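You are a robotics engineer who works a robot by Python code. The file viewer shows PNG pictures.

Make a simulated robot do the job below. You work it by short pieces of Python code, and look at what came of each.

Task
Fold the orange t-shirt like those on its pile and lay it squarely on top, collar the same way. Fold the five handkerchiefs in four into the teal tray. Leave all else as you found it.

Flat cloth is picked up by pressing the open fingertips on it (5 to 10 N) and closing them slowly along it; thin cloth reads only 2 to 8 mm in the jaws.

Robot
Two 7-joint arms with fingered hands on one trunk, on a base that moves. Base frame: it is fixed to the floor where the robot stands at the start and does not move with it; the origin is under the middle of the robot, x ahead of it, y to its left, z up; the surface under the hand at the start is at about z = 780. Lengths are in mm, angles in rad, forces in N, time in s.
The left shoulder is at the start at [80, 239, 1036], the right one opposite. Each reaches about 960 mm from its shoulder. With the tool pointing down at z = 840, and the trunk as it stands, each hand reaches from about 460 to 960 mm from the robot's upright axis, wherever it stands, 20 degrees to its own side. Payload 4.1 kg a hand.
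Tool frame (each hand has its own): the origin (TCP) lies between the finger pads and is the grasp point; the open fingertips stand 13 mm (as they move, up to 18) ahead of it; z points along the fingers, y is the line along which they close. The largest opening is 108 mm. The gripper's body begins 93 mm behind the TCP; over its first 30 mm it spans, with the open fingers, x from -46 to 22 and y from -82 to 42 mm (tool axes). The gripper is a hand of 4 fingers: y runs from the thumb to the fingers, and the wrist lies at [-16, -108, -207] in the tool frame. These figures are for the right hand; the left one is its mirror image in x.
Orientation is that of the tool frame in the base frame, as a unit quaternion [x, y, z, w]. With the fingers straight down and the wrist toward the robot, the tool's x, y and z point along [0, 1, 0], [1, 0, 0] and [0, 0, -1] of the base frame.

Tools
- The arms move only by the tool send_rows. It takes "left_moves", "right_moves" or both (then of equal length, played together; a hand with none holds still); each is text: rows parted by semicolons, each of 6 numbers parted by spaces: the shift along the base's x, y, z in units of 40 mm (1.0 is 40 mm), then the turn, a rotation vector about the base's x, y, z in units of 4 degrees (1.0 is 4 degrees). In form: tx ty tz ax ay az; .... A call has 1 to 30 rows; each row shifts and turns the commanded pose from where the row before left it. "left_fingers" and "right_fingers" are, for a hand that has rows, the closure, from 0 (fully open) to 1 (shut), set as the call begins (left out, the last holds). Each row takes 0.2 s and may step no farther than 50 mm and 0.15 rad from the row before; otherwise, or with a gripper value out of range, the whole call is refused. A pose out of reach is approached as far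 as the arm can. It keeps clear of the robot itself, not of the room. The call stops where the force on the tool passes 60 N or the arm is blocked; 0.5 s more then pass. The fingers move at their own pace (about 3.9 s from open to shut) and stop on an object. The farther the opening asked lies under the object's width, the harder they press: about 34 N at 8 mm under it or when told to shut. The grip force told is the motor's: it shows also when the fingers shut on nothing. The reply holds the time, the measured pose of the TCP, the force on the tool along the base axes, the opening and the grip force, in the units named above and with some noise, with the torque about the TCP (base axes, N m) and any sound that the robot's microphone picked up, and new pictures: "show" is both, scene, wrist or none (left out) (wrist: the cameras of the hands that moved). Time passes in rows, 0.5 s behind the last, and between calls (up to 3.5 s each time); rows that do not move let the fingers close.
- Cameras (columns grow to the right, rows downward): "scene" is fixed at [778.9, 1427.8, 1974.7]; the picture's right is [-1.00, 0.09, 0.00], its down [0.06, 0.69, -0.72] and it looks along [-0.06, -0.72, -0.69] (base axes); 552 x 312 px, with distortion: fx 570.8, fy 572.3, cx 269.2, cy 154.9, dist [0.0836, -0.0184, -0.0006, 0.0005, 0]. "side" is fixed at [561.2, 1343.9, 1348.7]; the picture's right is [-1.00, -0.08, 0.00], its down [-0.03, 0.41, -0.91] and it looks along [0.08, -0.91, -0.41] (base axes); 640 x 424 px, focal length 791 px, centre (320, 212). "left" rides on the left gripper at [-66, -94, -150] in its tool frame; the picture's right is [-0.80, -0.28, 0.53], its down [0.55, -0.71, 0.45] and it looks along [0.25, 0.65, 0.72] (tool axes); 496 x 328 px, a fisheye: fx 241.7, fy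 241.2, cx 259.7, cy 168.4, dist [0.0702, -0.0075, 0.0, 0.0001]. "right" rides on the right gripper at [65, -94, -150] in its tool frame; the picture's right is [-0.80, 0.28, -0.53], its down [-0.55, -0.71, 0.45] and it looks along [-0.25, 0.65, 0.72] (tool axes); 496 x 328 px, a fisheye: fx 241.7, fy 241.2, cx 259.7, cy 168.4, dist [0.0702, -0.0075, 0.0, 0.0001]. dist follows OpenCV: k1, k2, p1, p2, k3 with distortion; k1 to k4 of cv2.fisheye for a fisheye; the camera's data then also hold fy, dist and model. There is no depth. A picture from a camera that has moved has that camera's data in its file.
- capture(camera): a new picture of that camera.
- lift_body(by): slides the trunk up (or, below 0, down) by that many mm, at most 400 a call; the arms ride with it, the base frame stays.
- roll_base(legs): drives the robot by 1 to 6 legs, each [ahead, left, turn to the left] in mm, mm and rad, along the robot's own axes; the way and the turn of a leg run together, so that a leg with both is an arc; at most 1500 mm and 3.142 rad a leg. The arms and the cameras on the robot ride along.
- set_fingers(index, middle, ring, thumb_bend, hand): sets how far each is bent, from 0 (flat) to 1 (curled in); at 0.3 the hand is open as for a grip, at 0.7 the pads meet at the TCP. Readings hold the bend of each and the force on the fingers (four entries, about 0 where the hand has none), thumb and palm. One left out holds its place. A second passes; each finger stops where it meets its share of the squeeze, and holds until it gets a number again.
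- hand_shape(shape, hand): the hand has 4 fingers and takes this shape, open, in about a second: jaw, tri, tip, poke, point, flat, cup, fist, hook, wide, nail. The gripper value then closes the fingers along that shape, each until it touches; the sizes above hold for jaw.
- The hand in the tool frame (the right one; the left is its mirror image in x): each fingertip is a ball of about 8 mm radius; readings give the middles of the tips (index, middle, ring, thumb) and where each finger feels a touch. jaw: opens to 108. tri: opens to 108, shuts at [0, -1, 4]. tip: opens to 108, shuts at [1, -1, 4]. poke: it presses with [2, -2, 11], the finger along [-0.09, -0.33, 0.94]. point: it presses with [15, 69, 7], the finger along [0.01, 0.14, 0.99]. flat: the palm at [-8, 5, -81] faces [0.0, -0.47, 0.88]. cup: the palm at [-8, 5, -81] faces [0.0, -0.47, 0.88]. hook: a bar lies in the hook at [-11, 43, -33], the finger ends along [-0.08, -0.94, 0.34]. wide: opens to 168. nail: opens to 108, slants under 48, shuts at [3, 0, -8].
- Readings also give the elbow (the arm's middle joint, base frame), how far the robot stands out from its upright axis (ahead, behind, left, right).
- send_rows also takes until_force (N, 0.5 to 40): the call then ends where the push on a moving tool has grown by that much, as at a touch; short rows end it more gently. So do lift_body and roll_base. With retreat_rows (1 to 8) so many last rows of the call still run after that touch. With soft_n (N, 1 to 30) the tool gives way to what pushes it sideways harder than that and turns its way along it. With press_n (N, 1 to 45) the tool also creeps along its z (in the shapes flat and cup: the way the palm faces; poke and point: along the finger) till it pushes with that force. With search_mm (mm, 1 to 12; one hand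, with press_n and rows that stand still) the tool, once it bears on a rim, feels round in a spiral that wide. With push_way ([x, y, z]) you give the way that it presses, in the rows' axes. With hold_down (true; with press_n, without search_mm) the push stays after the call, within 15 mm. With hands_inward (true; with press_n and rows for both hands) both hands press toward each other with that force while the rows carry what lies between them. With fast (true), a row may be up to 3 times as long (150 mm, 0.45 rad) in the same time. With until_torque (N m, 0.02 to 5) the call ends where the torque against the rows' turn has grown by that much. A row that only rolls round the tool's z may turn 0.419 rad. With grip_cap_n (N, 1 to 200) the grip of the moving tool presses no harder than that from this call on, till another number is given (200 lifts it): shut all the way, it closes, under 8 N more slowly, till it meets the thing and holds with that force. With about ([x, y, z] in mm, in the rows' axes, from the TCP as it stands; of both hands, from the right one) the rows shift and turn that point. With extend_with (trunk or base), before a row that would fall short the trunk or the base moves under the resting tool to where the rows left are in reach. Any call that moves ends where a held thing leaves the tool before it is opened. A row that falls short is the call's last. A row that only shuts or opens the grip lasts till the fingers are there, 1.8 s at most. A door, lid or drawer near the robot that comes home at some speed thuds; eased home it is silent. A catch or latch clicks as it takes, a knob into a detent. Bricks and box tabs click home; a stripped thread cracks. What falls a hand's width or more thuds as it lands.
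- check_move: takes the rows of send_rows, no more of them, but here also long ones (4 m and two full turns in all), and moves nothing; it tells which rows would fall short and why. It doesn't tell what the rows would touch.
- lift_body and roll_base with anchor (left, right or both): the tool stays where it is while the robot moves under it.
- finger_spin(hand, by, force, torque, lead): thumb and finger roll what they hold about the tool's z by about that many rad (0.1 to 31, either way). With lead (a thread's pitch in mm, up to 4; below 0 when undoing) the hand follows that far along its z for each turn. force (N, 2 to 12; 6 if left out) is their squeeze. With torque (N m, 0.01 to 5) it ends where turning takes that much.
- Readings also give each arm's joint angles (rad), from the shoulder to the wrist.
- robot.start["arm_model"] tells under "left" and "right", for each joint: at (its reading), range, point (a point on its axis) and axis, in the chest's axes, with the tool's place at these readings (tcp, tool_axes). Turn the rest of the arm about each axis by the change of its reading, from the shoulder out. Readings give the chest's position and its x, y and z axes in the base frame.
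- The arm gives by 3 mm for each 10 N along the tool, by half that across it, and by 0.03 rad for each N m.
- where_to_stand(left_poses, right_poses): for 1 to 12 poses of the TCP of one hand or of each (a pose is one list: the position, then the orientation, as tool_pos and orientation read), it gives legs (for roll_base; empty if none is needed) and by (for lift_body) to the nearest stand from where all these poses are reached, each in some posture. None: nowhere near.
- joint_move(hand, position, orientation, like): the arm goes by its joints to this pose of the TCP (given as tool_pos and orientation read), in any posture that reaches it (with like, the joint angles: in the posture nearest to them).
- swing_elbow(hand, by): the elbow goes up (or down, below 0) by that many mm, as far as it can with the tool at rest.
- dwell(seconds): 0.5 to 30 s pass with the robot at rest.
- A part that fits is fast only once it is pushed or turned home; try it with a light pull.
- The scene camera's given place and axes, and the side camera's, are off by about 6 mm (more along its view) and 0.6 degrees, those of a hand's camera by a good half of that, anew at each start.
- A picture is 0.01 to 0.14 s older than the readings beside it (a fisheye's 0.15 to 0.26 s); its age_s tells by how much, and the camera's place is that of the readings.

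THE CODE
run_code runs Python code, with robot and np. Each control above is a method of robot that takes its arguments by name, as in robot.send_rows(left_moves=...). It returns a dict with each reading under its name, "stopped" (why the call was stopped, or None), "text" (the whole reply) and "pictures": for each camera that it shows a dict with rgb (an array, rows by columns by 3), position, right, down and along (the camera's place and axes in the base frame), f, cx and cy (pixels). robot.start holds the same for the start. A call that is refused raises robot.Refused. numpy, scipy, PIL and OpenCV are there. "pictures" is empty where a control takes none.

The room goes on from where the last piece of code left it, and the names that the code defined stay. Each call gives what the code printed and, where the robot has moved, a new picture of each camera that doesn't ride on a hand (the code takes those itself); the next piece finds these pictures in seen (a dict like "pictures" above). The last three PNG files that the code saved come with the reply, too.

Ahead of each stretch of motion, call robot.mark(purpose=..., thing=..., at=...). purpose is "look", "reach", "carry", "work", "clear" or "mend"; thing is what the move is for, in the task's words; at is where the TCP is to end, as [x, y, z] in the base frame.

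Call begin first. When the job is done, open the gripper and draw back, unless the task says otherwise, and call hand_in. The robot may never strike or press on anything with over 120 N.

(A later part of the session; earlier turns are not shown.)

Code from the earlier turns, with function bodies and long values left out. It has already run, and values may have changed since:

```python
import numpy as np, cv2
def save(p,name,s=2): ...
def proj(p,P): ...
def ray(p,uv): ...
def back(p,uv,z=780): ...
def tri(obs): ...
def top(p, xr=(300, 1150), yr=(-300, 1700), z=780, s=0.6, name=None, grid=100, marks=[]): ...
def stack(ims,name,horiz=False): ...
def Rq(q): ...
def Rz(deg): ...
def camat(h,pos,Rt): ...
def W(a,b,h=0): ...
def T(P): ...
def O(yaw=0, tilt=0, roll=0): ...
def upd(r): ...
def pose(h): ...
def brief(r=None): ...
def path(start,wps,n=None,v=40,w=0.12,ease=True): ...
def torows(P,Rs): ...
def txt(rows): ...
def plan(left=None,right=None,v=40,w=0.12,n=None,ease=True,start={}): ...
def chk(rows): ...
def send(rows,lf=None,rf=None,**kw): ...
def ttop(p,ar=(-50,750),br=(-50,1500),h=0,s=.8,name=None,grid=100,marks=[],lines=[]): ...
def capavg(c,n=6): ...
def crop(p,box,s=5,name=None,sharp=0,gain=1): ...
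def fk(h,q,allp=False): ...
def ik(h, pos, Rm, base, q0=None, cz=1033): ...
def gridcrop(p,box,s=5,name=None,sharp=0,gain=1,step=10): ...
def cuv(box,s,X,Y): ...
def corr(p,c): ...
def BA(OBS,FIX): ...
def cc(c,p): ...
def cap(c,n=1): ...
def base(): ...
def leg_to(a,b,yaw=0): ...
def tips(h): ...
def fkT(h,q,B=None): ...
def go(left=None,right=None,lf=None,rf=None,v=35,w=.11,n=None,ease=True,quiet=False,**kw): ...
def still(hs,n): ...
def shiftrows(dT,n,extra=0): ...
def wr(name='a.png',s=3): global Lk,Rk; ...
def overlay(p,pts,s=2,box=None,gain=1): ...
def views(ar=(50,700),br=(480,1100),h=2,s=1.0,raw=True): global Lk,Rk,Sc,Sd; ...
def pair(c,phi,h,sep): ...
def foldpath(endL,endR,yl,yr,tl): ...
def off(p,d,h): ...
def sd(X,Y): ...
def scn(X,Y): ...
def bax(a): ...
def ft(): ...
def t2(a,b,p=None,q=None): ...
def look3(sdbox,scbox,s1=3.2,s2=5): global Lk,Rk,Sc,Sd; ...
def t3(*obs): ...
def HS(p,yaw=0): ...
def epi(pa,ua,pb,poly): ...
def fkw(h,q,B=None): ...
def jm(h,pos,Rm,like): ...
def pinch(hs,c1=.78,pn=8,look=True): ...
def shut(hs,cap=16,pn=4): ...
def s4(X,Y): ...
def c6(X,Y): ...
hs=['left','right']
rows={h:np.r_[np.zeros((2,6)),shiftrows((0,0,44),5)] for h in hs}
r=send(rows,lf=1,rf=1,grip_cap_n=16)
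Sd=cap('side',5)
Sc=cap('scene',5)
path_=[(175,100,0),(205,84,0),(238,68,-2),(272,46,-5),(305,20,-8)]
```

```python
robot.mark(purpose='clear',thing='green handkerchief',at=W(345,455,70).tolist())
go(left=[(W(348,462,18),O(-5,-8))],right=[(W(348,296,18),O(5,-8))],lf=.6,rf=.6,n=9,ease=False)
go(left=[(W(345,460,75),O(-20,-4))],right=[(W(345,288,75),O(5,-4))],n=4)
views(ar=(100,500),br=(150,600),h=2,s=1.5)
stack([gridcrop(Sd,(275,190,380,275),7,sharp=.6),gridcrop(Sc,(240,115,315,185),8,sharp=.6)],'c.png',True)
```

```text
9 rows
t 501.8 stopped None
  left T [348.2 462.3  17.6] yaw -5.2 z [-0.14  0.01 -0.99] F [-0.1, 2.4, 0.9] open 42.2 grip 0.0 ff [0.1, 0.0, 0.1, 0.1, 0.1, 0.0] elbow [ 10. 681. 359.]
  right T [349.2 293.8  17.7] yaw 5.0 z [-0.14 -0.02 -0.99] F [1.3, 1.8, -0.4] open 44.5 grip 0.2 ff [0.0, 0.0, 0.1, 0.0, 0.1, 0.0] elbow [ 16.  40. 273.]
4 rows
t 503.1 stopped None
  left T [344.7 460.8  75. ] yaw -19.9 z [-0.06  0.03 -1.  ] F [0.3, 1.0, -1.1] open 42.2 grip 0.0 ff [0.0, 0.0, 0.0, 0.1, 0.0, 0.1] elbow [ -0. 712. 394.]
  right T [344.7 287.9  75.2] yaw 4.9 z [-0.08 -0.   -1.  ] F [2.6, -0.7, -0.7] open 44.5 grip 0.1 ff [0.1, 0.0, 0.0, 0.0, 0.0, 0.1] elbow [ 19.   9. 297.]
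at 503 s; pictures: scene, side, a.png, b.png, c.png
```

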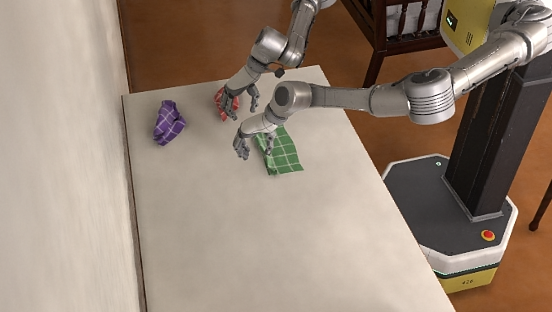

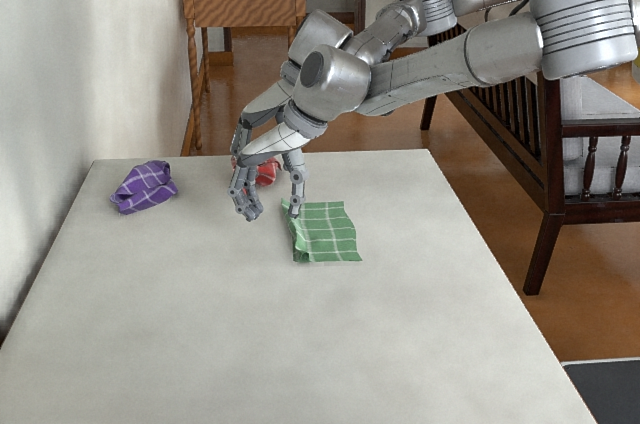

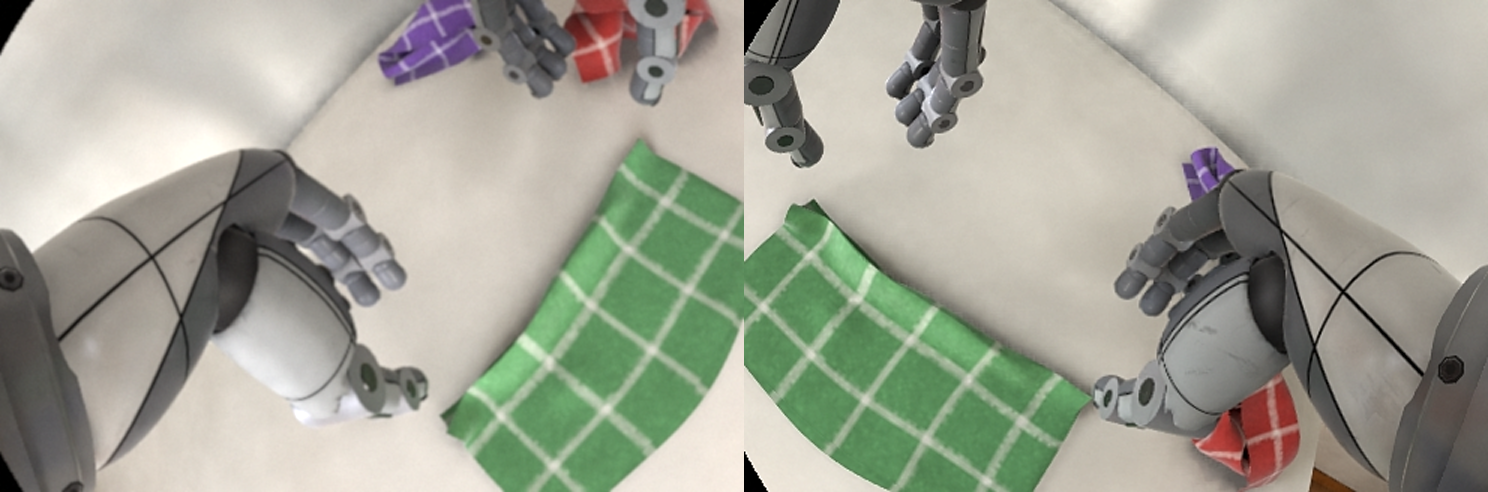

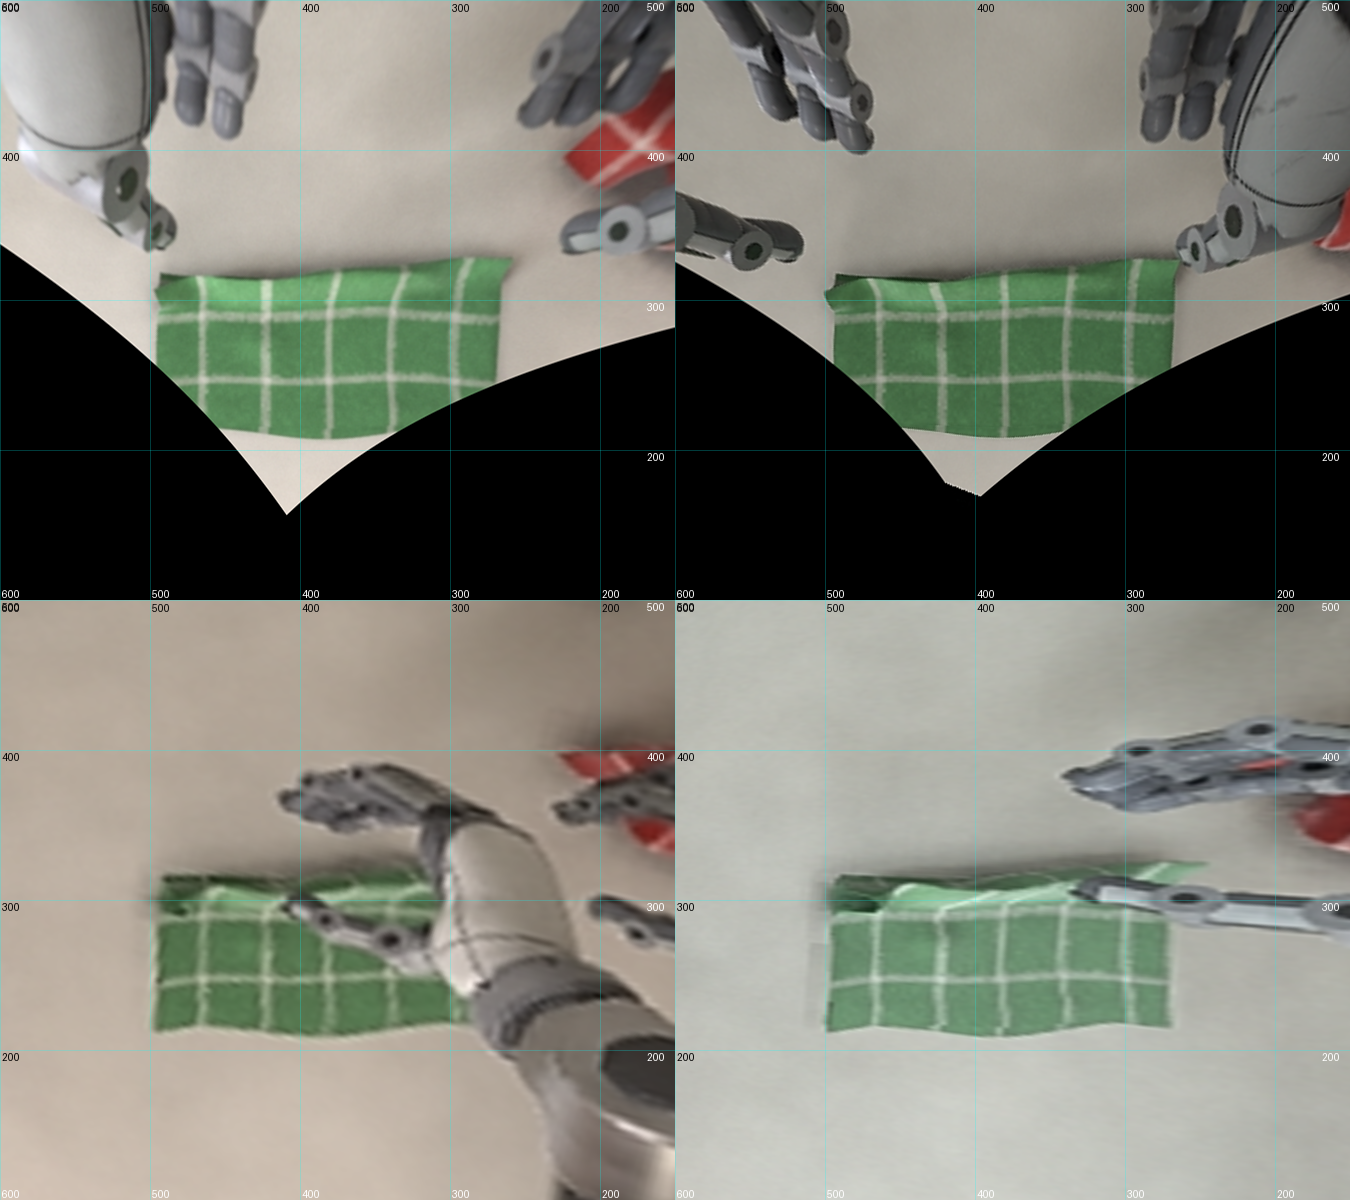

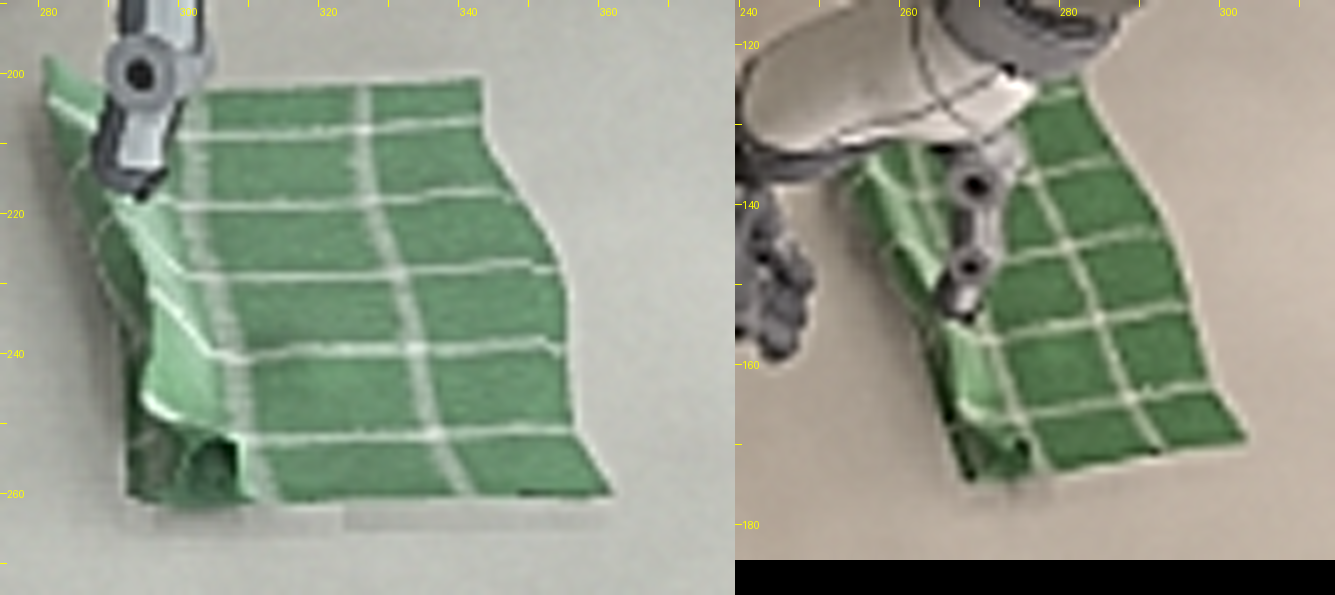

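```python
robot.mark(purpose='reach',thing='green handkerchief',at=W(265,384,13).tolist())
go(left=[(W(295,408,70),O(-68,-1)),(W(265,384,40),O(-90,-.3)),(W(265,384,15),O(-90,-.3))],
   right=[(W(320,220,150),O(15,0)),(W(300,190,170),O(20,0))],lf=.59,rf=.6)
r=send(still(['left'],3),press_n=8); brief(r); ft()
r=send(still(['left'],8),lf=1,press_n=7,grip_cap_n=6); brief(r); ft()
wr('a.png')
Sd=cap('side',6);Sc=cap('scene',6)
stack([gridcrop(Sd,(275,190,380,275),7,sharp=.6),gridcrop(Sc,(240,115,315,185),8,sharp=.6)],'c.png',True)
```

```text
14 rows
t 506.4 stopped None
  left T [264.7 382.9  15.6] yaw -90.0 z [-0.01  0.   -1.  ] F [0.9, 0.2, -0.8] open 43.8 grip 0.1 ff [0.1, 0.0, 0.0, 0.0, 0.0, 0.0] elbow [  7. 676. 330.]
  right T [299.1 189.4 169.9] yaw 19.7 z [ 0.  0. -1.] F [1.2, -2.0, -1.3] open 44.5 grip 0.0 ff [0.1, 0.0, 0.0, 0.1, 0.1, 0.0] elbow [ -24. -124.  347.]
t 507.2 stopped None
  left T [265.2 382.6  11.7] yaw -89.8 z [-0.  0. -1.] F [1.1, 0.2, 8.7] open 44.0 grip 0.0 ff [0.0, 0.0, 0.1, 0.0, 0.0, 0.0] elbow [  7. 675. 326.]
  right T [298.5 189.4 170.5] yaw 19.7 z [ 0.  0. -1.] F [1.8, -1.6, -1.1] open 44.5 grip 0.0 ff [0.2, 0.1, 0.0, 0.1, 0.0, 0.0] elbow [ -24. -124.  347.]
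['left_fingertips: [[-8.0, 28.9, 3.9], [9.5, 30.7, 3.8], [27.9, 29.9, 1.6], [3.0, -31.0, 2.8]]', 'right_fingertips: [[8.2, 28.9, 3.7], [-9.0, 29.0, 3.9], [-28.1, 29.6, 0.5], [-2.4, -30.5, 3.3]]']
t 511.5 stopped None
  left T [265.9 383.2  12.7] yaw -89.8 z [ 0.    0.01 -1.  ] F [0.8, 0.9, 6.7] open 0.0 grip 5.5 ff [0.1, 0.1, 0.0, 0.1, 0.3, 0.0] elbow [  7. 675. 327.]
  right T [299.  189.3 170.1] yaw 19.7 z [ 0.  0. -1.] F [1.5, -1.4, -1.3] open 44.5 grip 0.1 ff [0.0, 0.0, 0.1, 0.0, 0.1, 0.0] elbow [ -24. -123.  347.]
['left_fingertips: [[-8.7, 5.4, 4.9], [9.6, 6.0, 5.1], [28.3, 0.9, 1.1], [-0.6, -10.7, 5.4]]', 'right_fingertips: [[8.2, 28.9, 3.7], [-9.0, 29.0, 3.9], [-28.1, 29.6, 0.5], [-2.4, -30.5, 3.3]]']
at 511 s; pictures: scene, side, a.png, c.png
```

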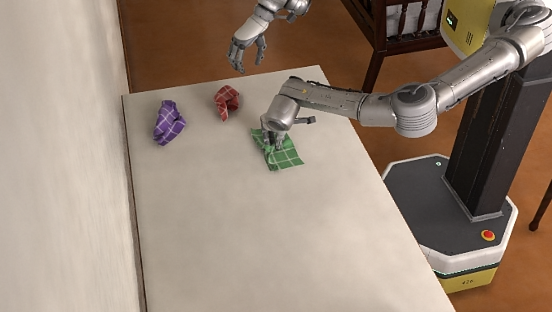

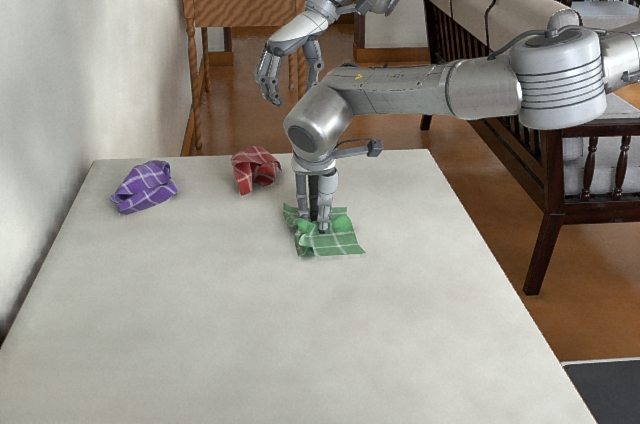

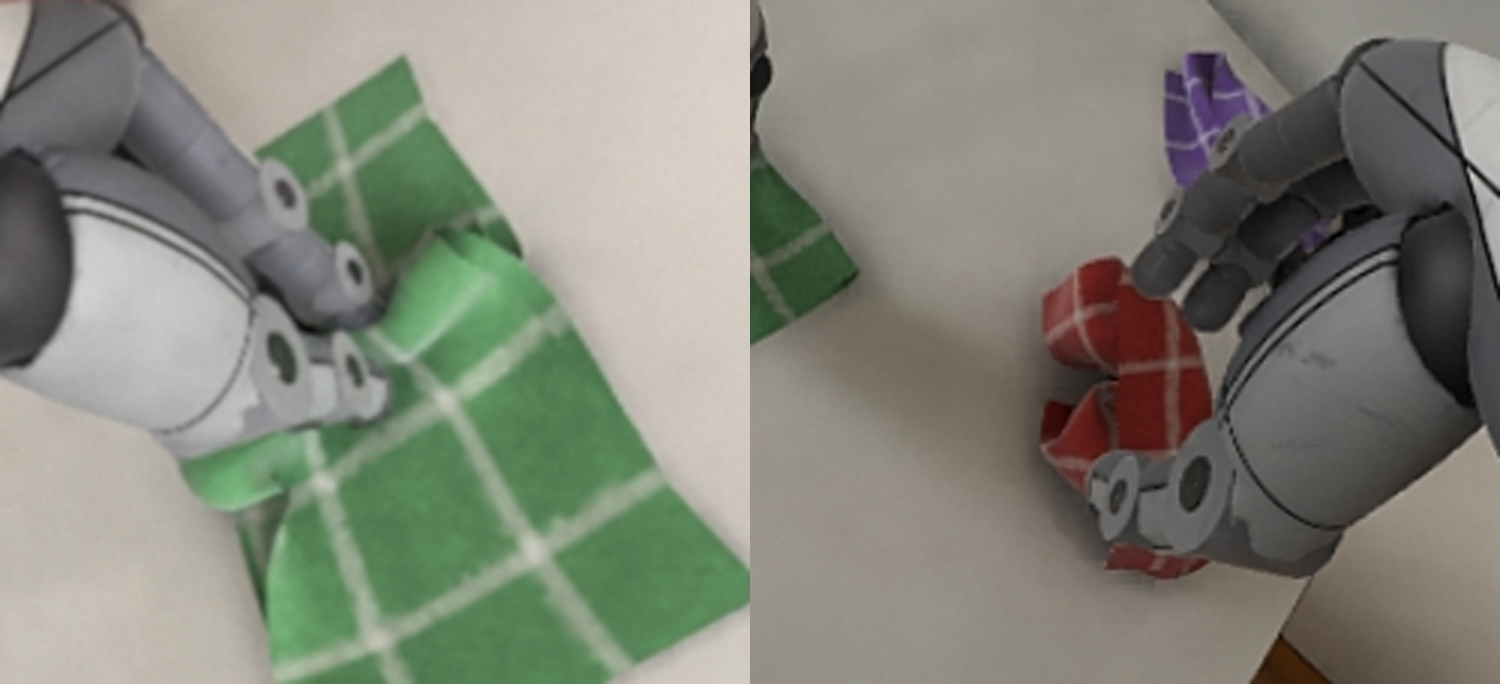

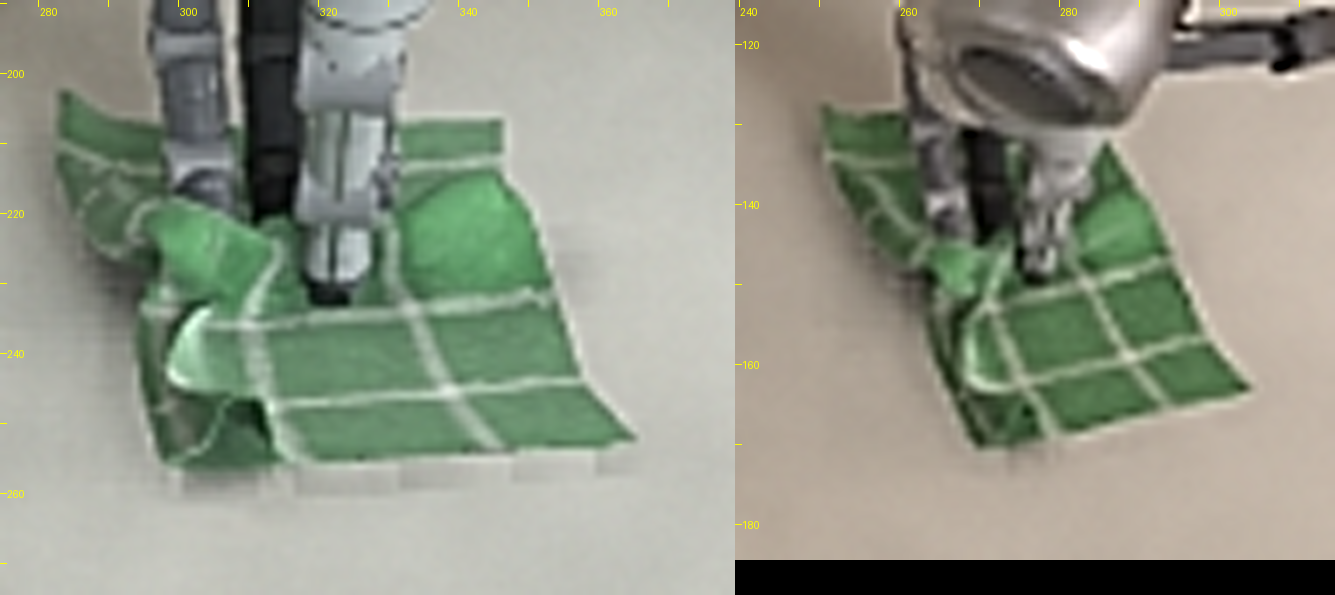

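```python
robot.mark(purpose='work',thing='green handkerchief',at=W(266,384,150).tolist())
go(left=[(W(266,384,150),O(-90,-.3))],lf=1,grip_cap_n=16,n=10)
Lk=cap('left',3);Rk=cap('right',3);Sd=cap('side',6);Sc=cap('scene',6)
stack([gridcrop(Lk,(210,165,375,328),4.6,sharp=.6),gridcrop(Rk,(10,30,160,180),5,sharp=.6,gain=1.6)],'a.png',True)
stack([gridcrop(Sd,(276,130,366,230),8,sharp=.7),gridcrop(Sc,(247,95,307,160),12,sharp=.7)],'c.png',True)
```

```text
10 rows
t 514.0 stopped None
  left T [265.1 383.7 146.3] yaw -90.4 z [-0.    0.01 -1.  ] F [-0.3, 0.8, -1.6] open 0.0 grip 16.0 ff [0.1, 0.1, 0.1, 0.0, 0.1, 0.1] elbow [  5. 698. 402.]
  right T [299.3 189.4 169.8] yaw 19.7 z [ 0.  0. -1.] F [1.1, -0.8, -0.9] open 44.5 grip 0.1 ff [0.0, 0.0, 0.0, 0.0, 0.0, 0.0] elbow [ -24. -124.  349.]
at 514 s; pictures: scene, side, a.png, c.png
```

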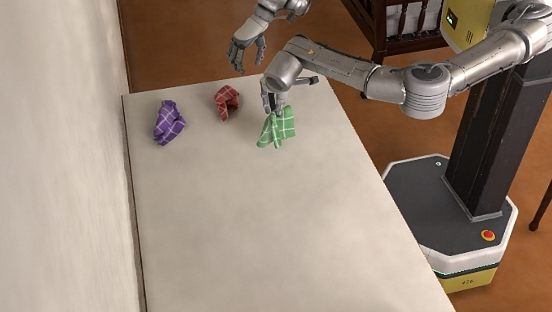

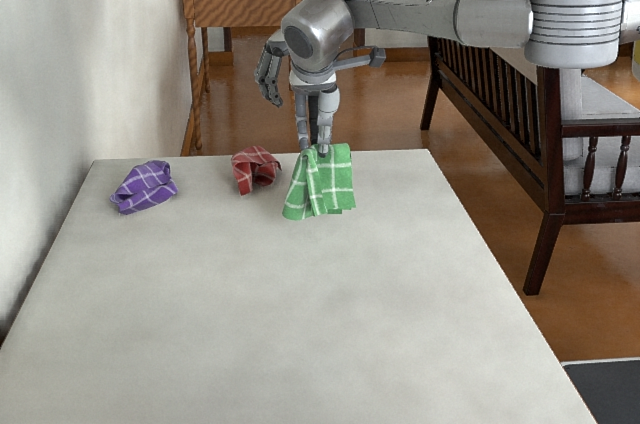

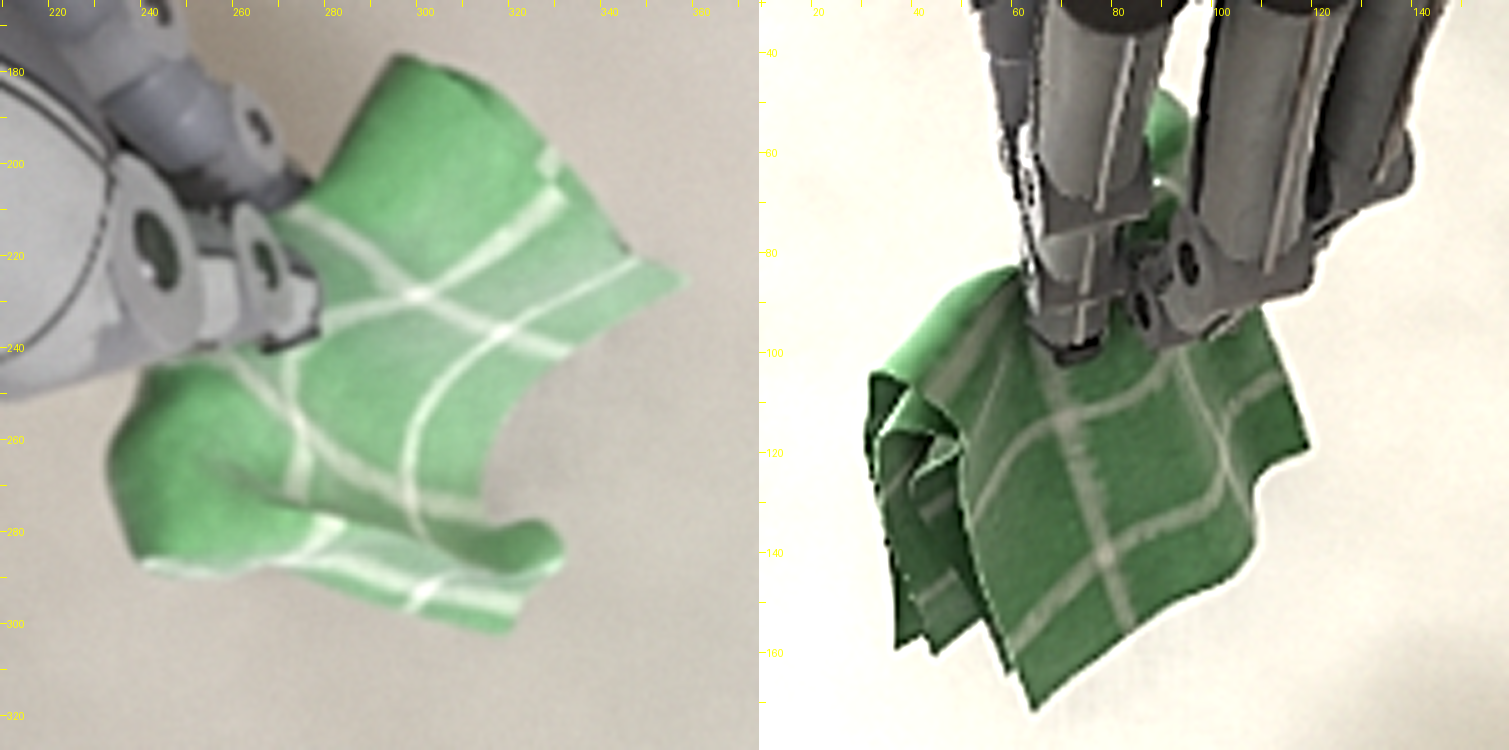

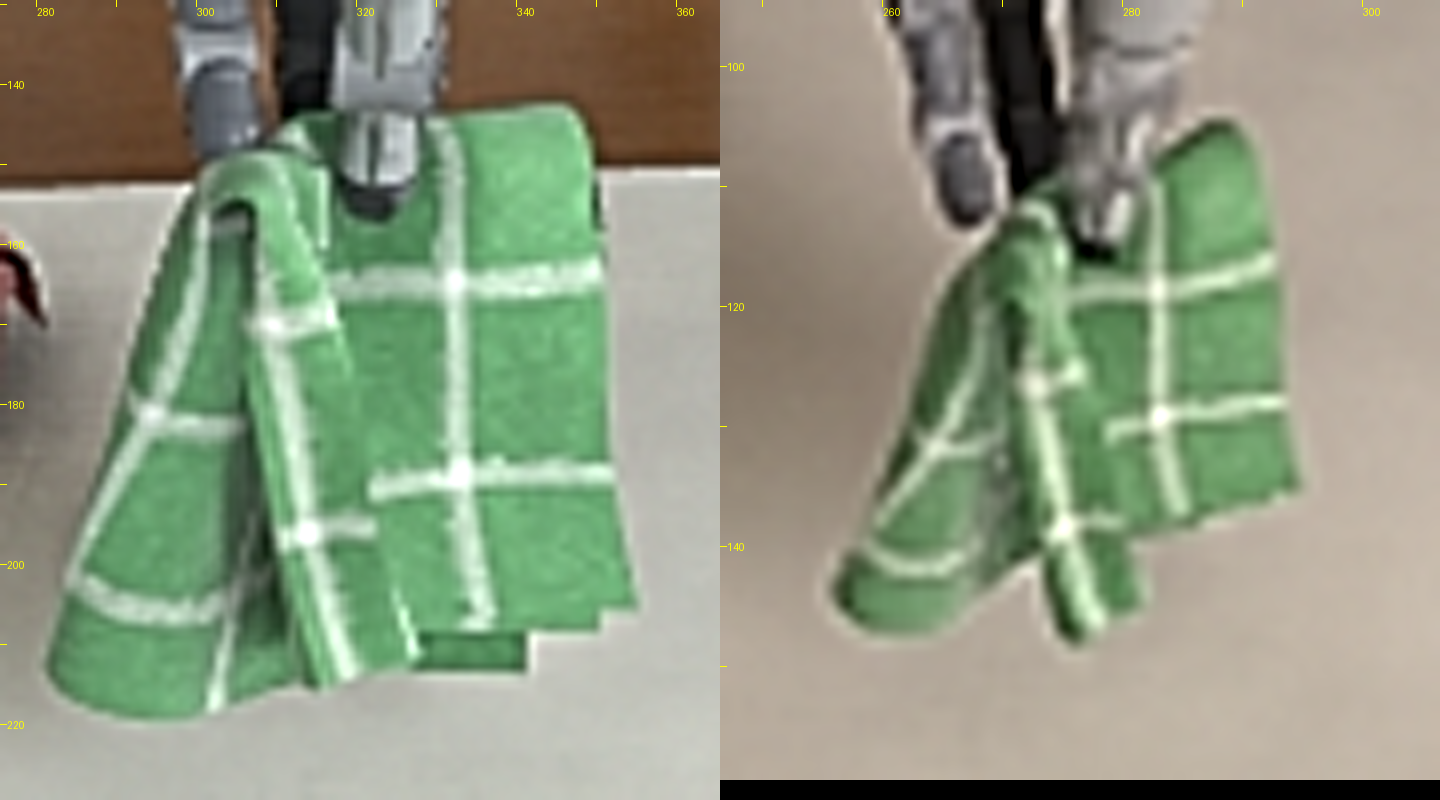

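```python
P0,R0_=pose('left')
def tool(x): return (R0_.T@(W(*x)-P0)).round()
for n,obs in [('th free',[(Sd,(355,205.5)),(Sc,(294.7,135)),(Lk,(359,225))]),
 ('th stripe1 bottom',[(Sd,(336,208)),(Sc,(285,137.3)),(Lk,(333,240))]),
 ('th cross1',[(Sd,(333,188.5)),(Sc,(283,129)),(Lk,(319,236))]),
 ('J bulge',[(Sd,(327.5,211.5)),(Sc,(281.5,145)),(Lk,(332,284))]),
 ('J stripe bottom',[(Sd,(319,214)),(Sc,(277.7,147)),(Lk,(322,296))]),
 ('J cross',[(Sd,(314,196)),(Sc,(275,138.3)),(Lk,(301,293))]),
 ('J cross up',[(Sd,(309.5,170)),(Sc,(272.5,126.5)),(Lk,(274,286))]),
 ('fi fold',[(Sd,(281.5,213)),(Sc,(256,143.5)),(Rk,(119,119))]),
 ('fi free',[(Sd,(341,213)),(Rk,(64,171))]),
 ('ridge free',[(Sd,(346,143)),(Sc,(288.5,105)),(Lk,(297,177))]),
 ('ridge fold',[(Sd,(305,149)),(Sc,(271.5,111.5)),(Lk,(234,265))])]:
    x,e=t3(*obs); print(n,x,e,tool(x))
```

```text
th free [209.6, 393.6, 46.6] [0.3, 0.4, 0.5] [-55.  -9. 100.]
th stripe1 bottom [240.2, 392.4, 43.2] [0.4, 0.8, 0.4] [-25.  -8. 103.]
th cross1 [245.6, 392.6, 77.3] [0.3, 0.5, 0.6] [-19.  -8.  69.]
J bulge [259.6, 434.1, 55.2] [1.6, 2.4, 1.1] [ -6. -50.  91.]
J stripe bottom [273.2, 440.1, 54.9] [1.0, 1.7, 0.9] [  8. -56.  92.]
J cross [280.3, 433.7, 83.8] [0.9, 1.3, 0.6] [ 15. -50.  63.]
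J cross up [285.3, 426.6, 123.4] [0.6, 1.9, 2.3] [ 20. -43.  23.]
fi fold [328.7, 393.9, 39.2] [0.6, 0.6, 0.2] [ 64. -10. 107.]
fi free [230.9, 370.8, 24.2] [1.0, 1.0] [-34.  14. 122.]
ridge free [224.6, 371.7, 146.8] [1.6, 0.5, 1.2] [-40.  12.  -1.]
ridge fold [288.6, 410.5, 158.2] [5.9, 7.2, 2.1] [ 23. -27. -12.]
at 514 s; pictures: none, as the robot has not moved
```

```python
robot.mark(purpose='carry',thing='green handkerchief',at=W(385,1185,200).tolist())
b0=base(); dB=np.array([b0[0]+328,b0[1]-995])
pl=np.array([388,1186])+dB; pr=np.array([420,975])+dB; print(pl,pr)
go(left=[(W(272,430,178),O(-62,10)),(W(276,478,195),O(-30,10)),(W(pl[0],pl[1],200),O(-6,4))],
   right=[(W(305,240,170),O(22,0)),(W(pr[0],pr[1],160),O(25,0))],v=32,w=.10)
r=upd(robot.roll_base(legs=[leg_to(-328,995,0)])); brief(r); print(base())
Lk=cap('left',3);Rk=cap('right',3)
stack([crop(Lk,(0,0,496,328),1.5,gain=1.1),crop(Rk,(0,0,496,328),1.5,gain=1.3)],'a.png',True)
stack([ttop(p,ar=(400,650),br=(1080,1330),s=2.8,h=18,grid=50) for p in (Lk,Rk)],'b.png',True)
```

```text
[277.81934452 509.73844005] [309.81934452 298.73844005]
18 rows
t 518.5 stopped None
  left T [278.  511.2 199.7] yaw -5.6 z [ 0.07 -0.01 -1.  ] F [0.4, -0.3, 0.5] open 0.0 grip 15.4 ff [0.1, 0.0, 0.0, 0.0, 0.0, 0.0] elbow [-64. 805. 428.]
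  right T [309.6 300.1 160.4] yaw 25.4 z [-0.  0. -1.] F [1.4, 0.9, -2.5] open 44.5 grip 0.1 ff [0.1, 0.0, 0.0, 0.1, 0.1, 0.0] elbow [ 15. -39. 335.]
t 522.9 stopped None
  left T [ 384.8 1186.3  200. ] yaw -5.7 z [ 0.07 -0.01 -1.  ] F [0.6, 2.3, -1.1] open 0.0 grip 15.9 ff [0.0, 0.0, 0.1, 0.0, 0.0, 0.0] elbow [  44. 1480.  428.]
  right T [416.9 975.3 160.4] yaw 25.4 z [-0.  0. -1.] F [0.8, -1.0, -3.1] open 44.5 grip 0.1 ff [0.0, 0.1, 0.0, 0.1, 0.0, 0.0] elbow [122. 637. 335.]
(np.float64(-330.3495161433453), np.float64(989.853851426491), np.float64(0.5413529738155702))
at 523 s; pictures: scene, side, a.png, b.png
```

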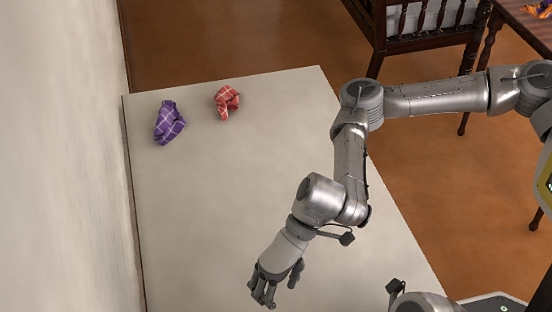

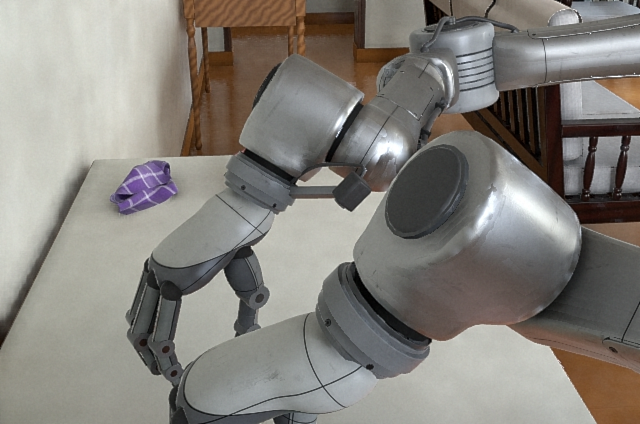

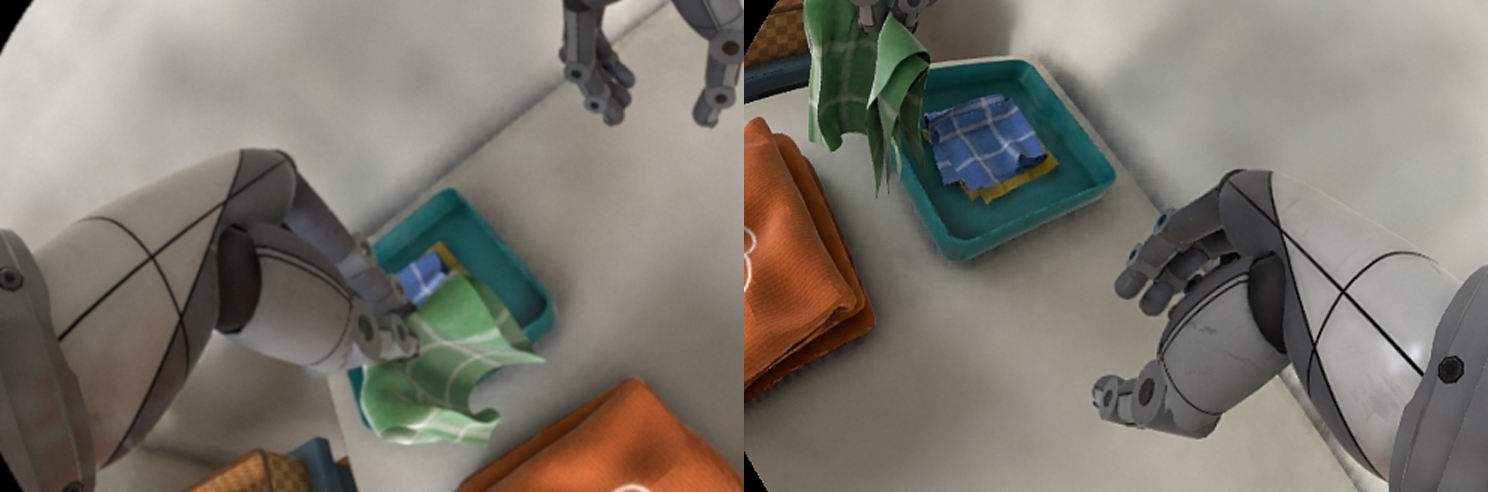

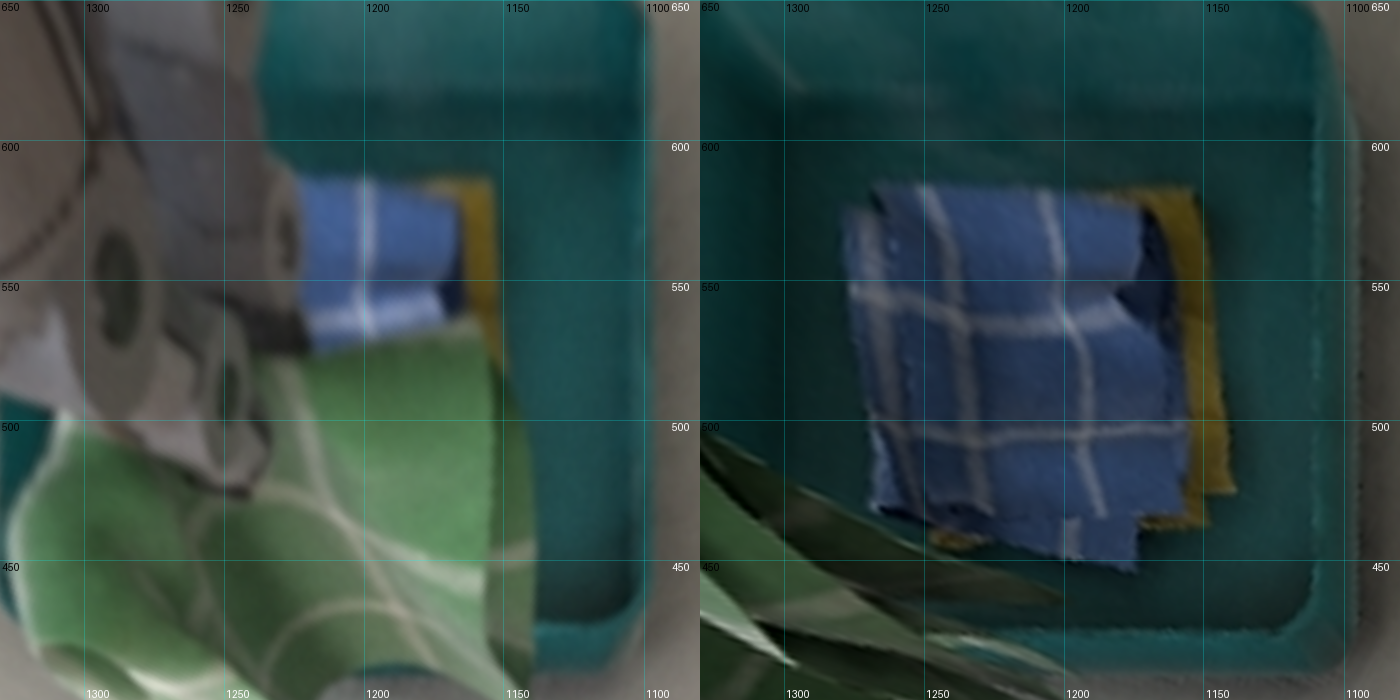

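```python
robot.mark(purpose='carry',thing='green handkerchief',at=W(560,1186,46).tolist())
go(left=[(W(420,1190,168),O(-6,2)),(W(456,1190,140),O(-6,0)),(W(486,1189,112),O(-6,0)),(W(522,1187,82),O(-6,0)),(W(560,1186,46),O(-6,-3))],v=22)
Lk=cap('left',3);Rk=cap('right',4)
stack([gridcrop(Lk,(150,120,400,328),3,sharp=.5,gain=1.3),gridcrop(Rk,(70,10,260,190),4,sharp=.5,gain=1.6)],'a.png',True)
```

```text
13 rows
t 526.8 stopped None
  left T [ 560.2 1185.7   45.6] yaw -6.3 z [-0.05  0.01 -1.  ] F [-0.4, 1.8, -0.1] open 0.0 grip 16.1 ff [0.0, 0.0, 0.0, 0.1, 0.0, 0.0] elbow [ 131. 1289.  330.]
  right T [417.  974.8 160.3] yaw 25.4 z [-0.  0. -1.] F [2.8, -0.6, -2.5] open 44.5 grip 0.0 ff [0.0, 0.0, 0.1, 0.1, 0.1, 0.0] elbow [122. 637. 336.]
at 527 s; pictures: scene, side, a.png
```

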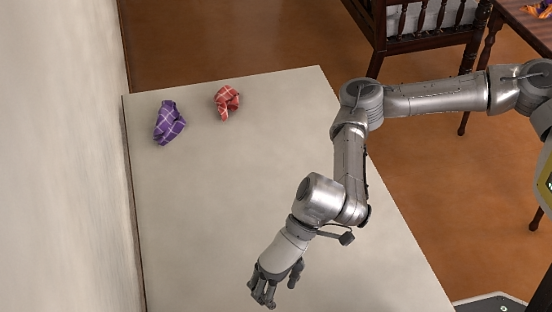

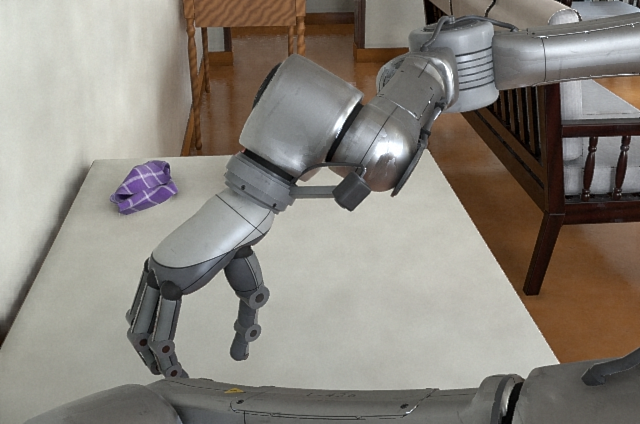

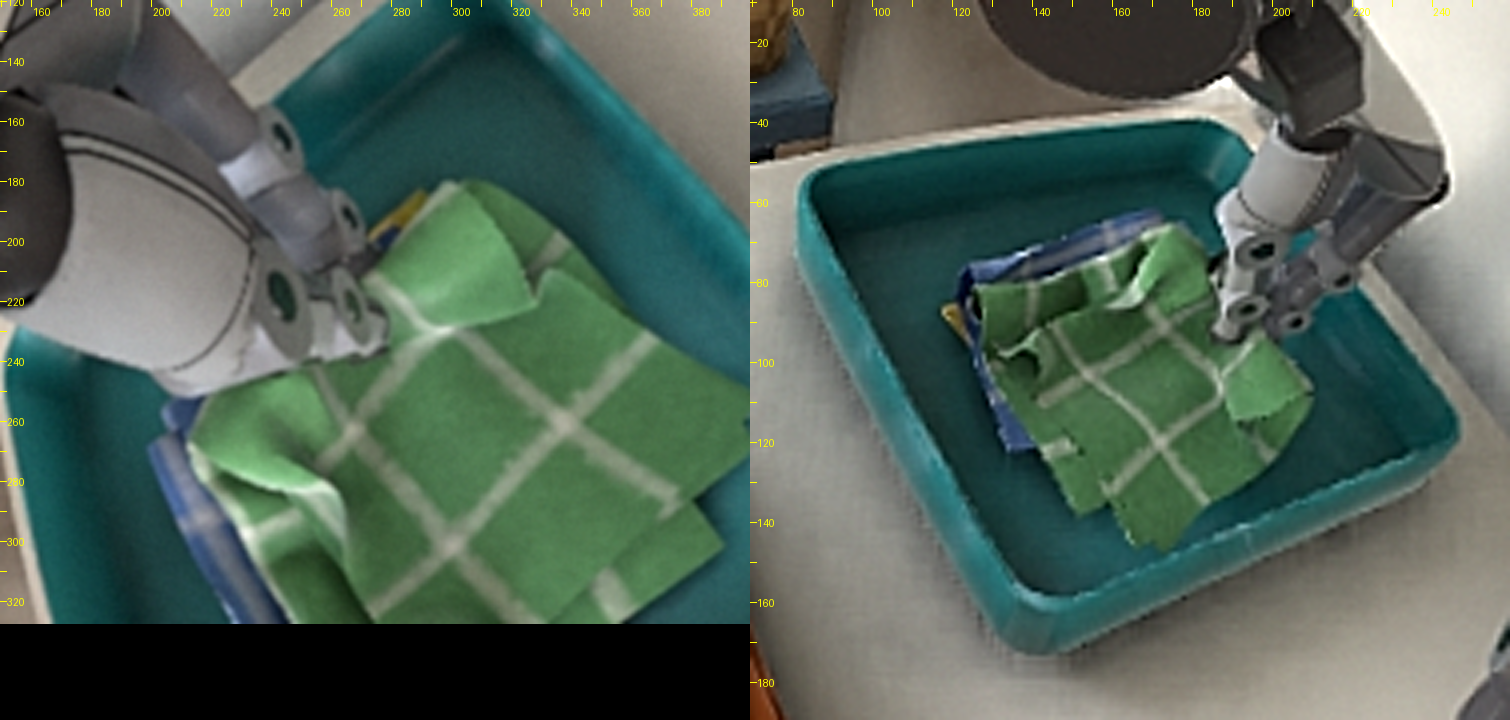

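```python
robot.mark(purpose='clear',thing='green handkerchief',at=W(510,1215,125).tolist())
go(left=[(W(578,1188,47),O(-6,-3))],lf=.72,n=7,ease=False)
go(left=[(W(580,1190,85),O(-6,-2)),(W(510,1218,125),O(-6,0))],v=28,lf=.6)
Lk=cap('left',3);Rk=cap('right',4)
stack([gridcrop(Lk,(240,120,440,328),3.6,sharp=.6,gain=1.3),gridcrop(Rk,(108,50,223,155),7,sharp=.7,gain=1.8)],'a.png',True)
stack([ttop(p,ar=(400,650),br=(1080,1330),s=2.8,h=22,grid=50) for p in (Lk,Rk)],'b.png',True)
```

```text
Traceback (most recent call last):
  File "code179", line 2, in <module>
    go(left=[(W(578,1188,47),O(-6,-3))],lf=.72,n=7,ease=False)
    ~~^^^^^^^^^^^^^^^^^^^^^^^^^^^^^^^^^^^^^^^^^^^^^^^^^^^^^^^^
  File "code15", line 4, in go
    if not c.startswith('every row is in reach'): raise RuntimeError(c)
                                                  ^^^^^^^^^^^^^^^^^^^^^
RuntimeError: left hand would fall short: row 6 (row 6: the arm is stretched; short by 4.0 mm and 0.0 rad; the last pose is in reach with the trunk moved by -50.0 mm; with extend_with the robot looks for a place from which the rows are in reach)
left fingertips at the last pose, as now bent (base frame): [[834.0, 1006.0, 824.0], [832.0, 1023.0, 825.0], [828.0, 1041.0, 828.0], [820.0, 1012.0, 825.0]]
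at 527 s; pictures: scene, side
```

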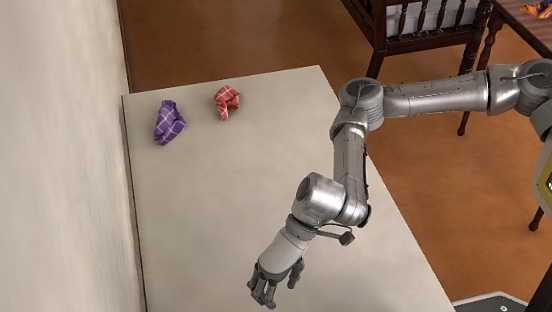

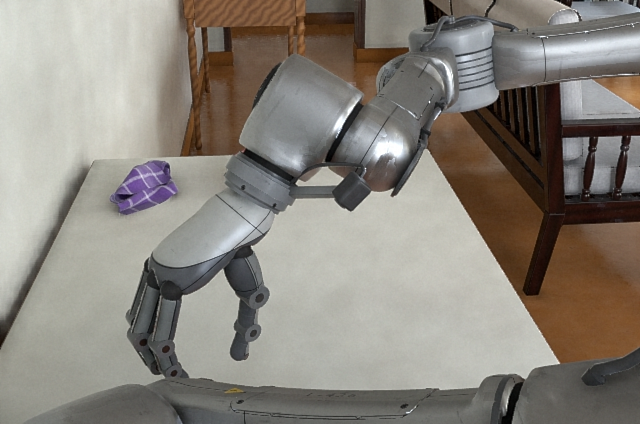

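```python
go(left=[(W(578,1188,47),O(-6,2))],lf=.72,n=7,ease=False)
go(left=[(W(580,1190,85),O(-6,2)),(W(510,1218,125),O(-6,0))],v=28,lf=.6)
Lk=cap('left',3);Rk=cap('right',4)
stack([gridcrop(Lk,(240,120,440,328),3.6,sharp=.6,gain=1.3),gridcrop(Rk,(108,50,223,155),7,sharp=.7,gain=1.8)],'a.png',True)
stack([ttop(p,ar=(400,650),br=(1080,1330),s=2.8,h=22,grid=50) for p in (Lk,Rk)],'b.png',True)
```

```text
7 rows
t 528.7 stopped None
  left T [ 578.4 1188.5   47.4] yaw -5.6 z [ 0.03 -0.01 -1.  ] F [-0.8, 0.2, -1.2] open 32.8 grip 0.3 ff [0.0, 0.0, 0.0, 0.0, 0.0, 0.0] elbow [ 130. 1286.  323.]
  right T [417.  974.9 160.3] yaw 25.4 z [-0.  0. -1.] F [3.2, -0.4, -2.6] open 44.5 grip 0.1 ff [0.1, 0.0, 0.0, 0.1, 0.1, 0.1] elbow [122. 637. 336.]
6 rows
t 530.9 stopped None
  left T [ 509.6 1218.7  124.9] yaw -5.9 z [-0.  0. -1.] F [0.0, 1.4, -0.4] open 42.5 grip 0.2 ff [0.0, 0.0, 0.0, 0.0, 0.1, 0.0] elbow [  98. 1404.  386.]
  right T [417.2 975.1 160.1] yaw 25.4 z [-0.  0. -1.] F [1.9, -0.6, -2.4] open 44.5 grip 0.1 ff [0.0, 0.0, 0.1, 0.0, 0.1, 0.0] elbow [122. 637. 335.]
at 531 s; pictures: scene, side, a.png, b.png
```

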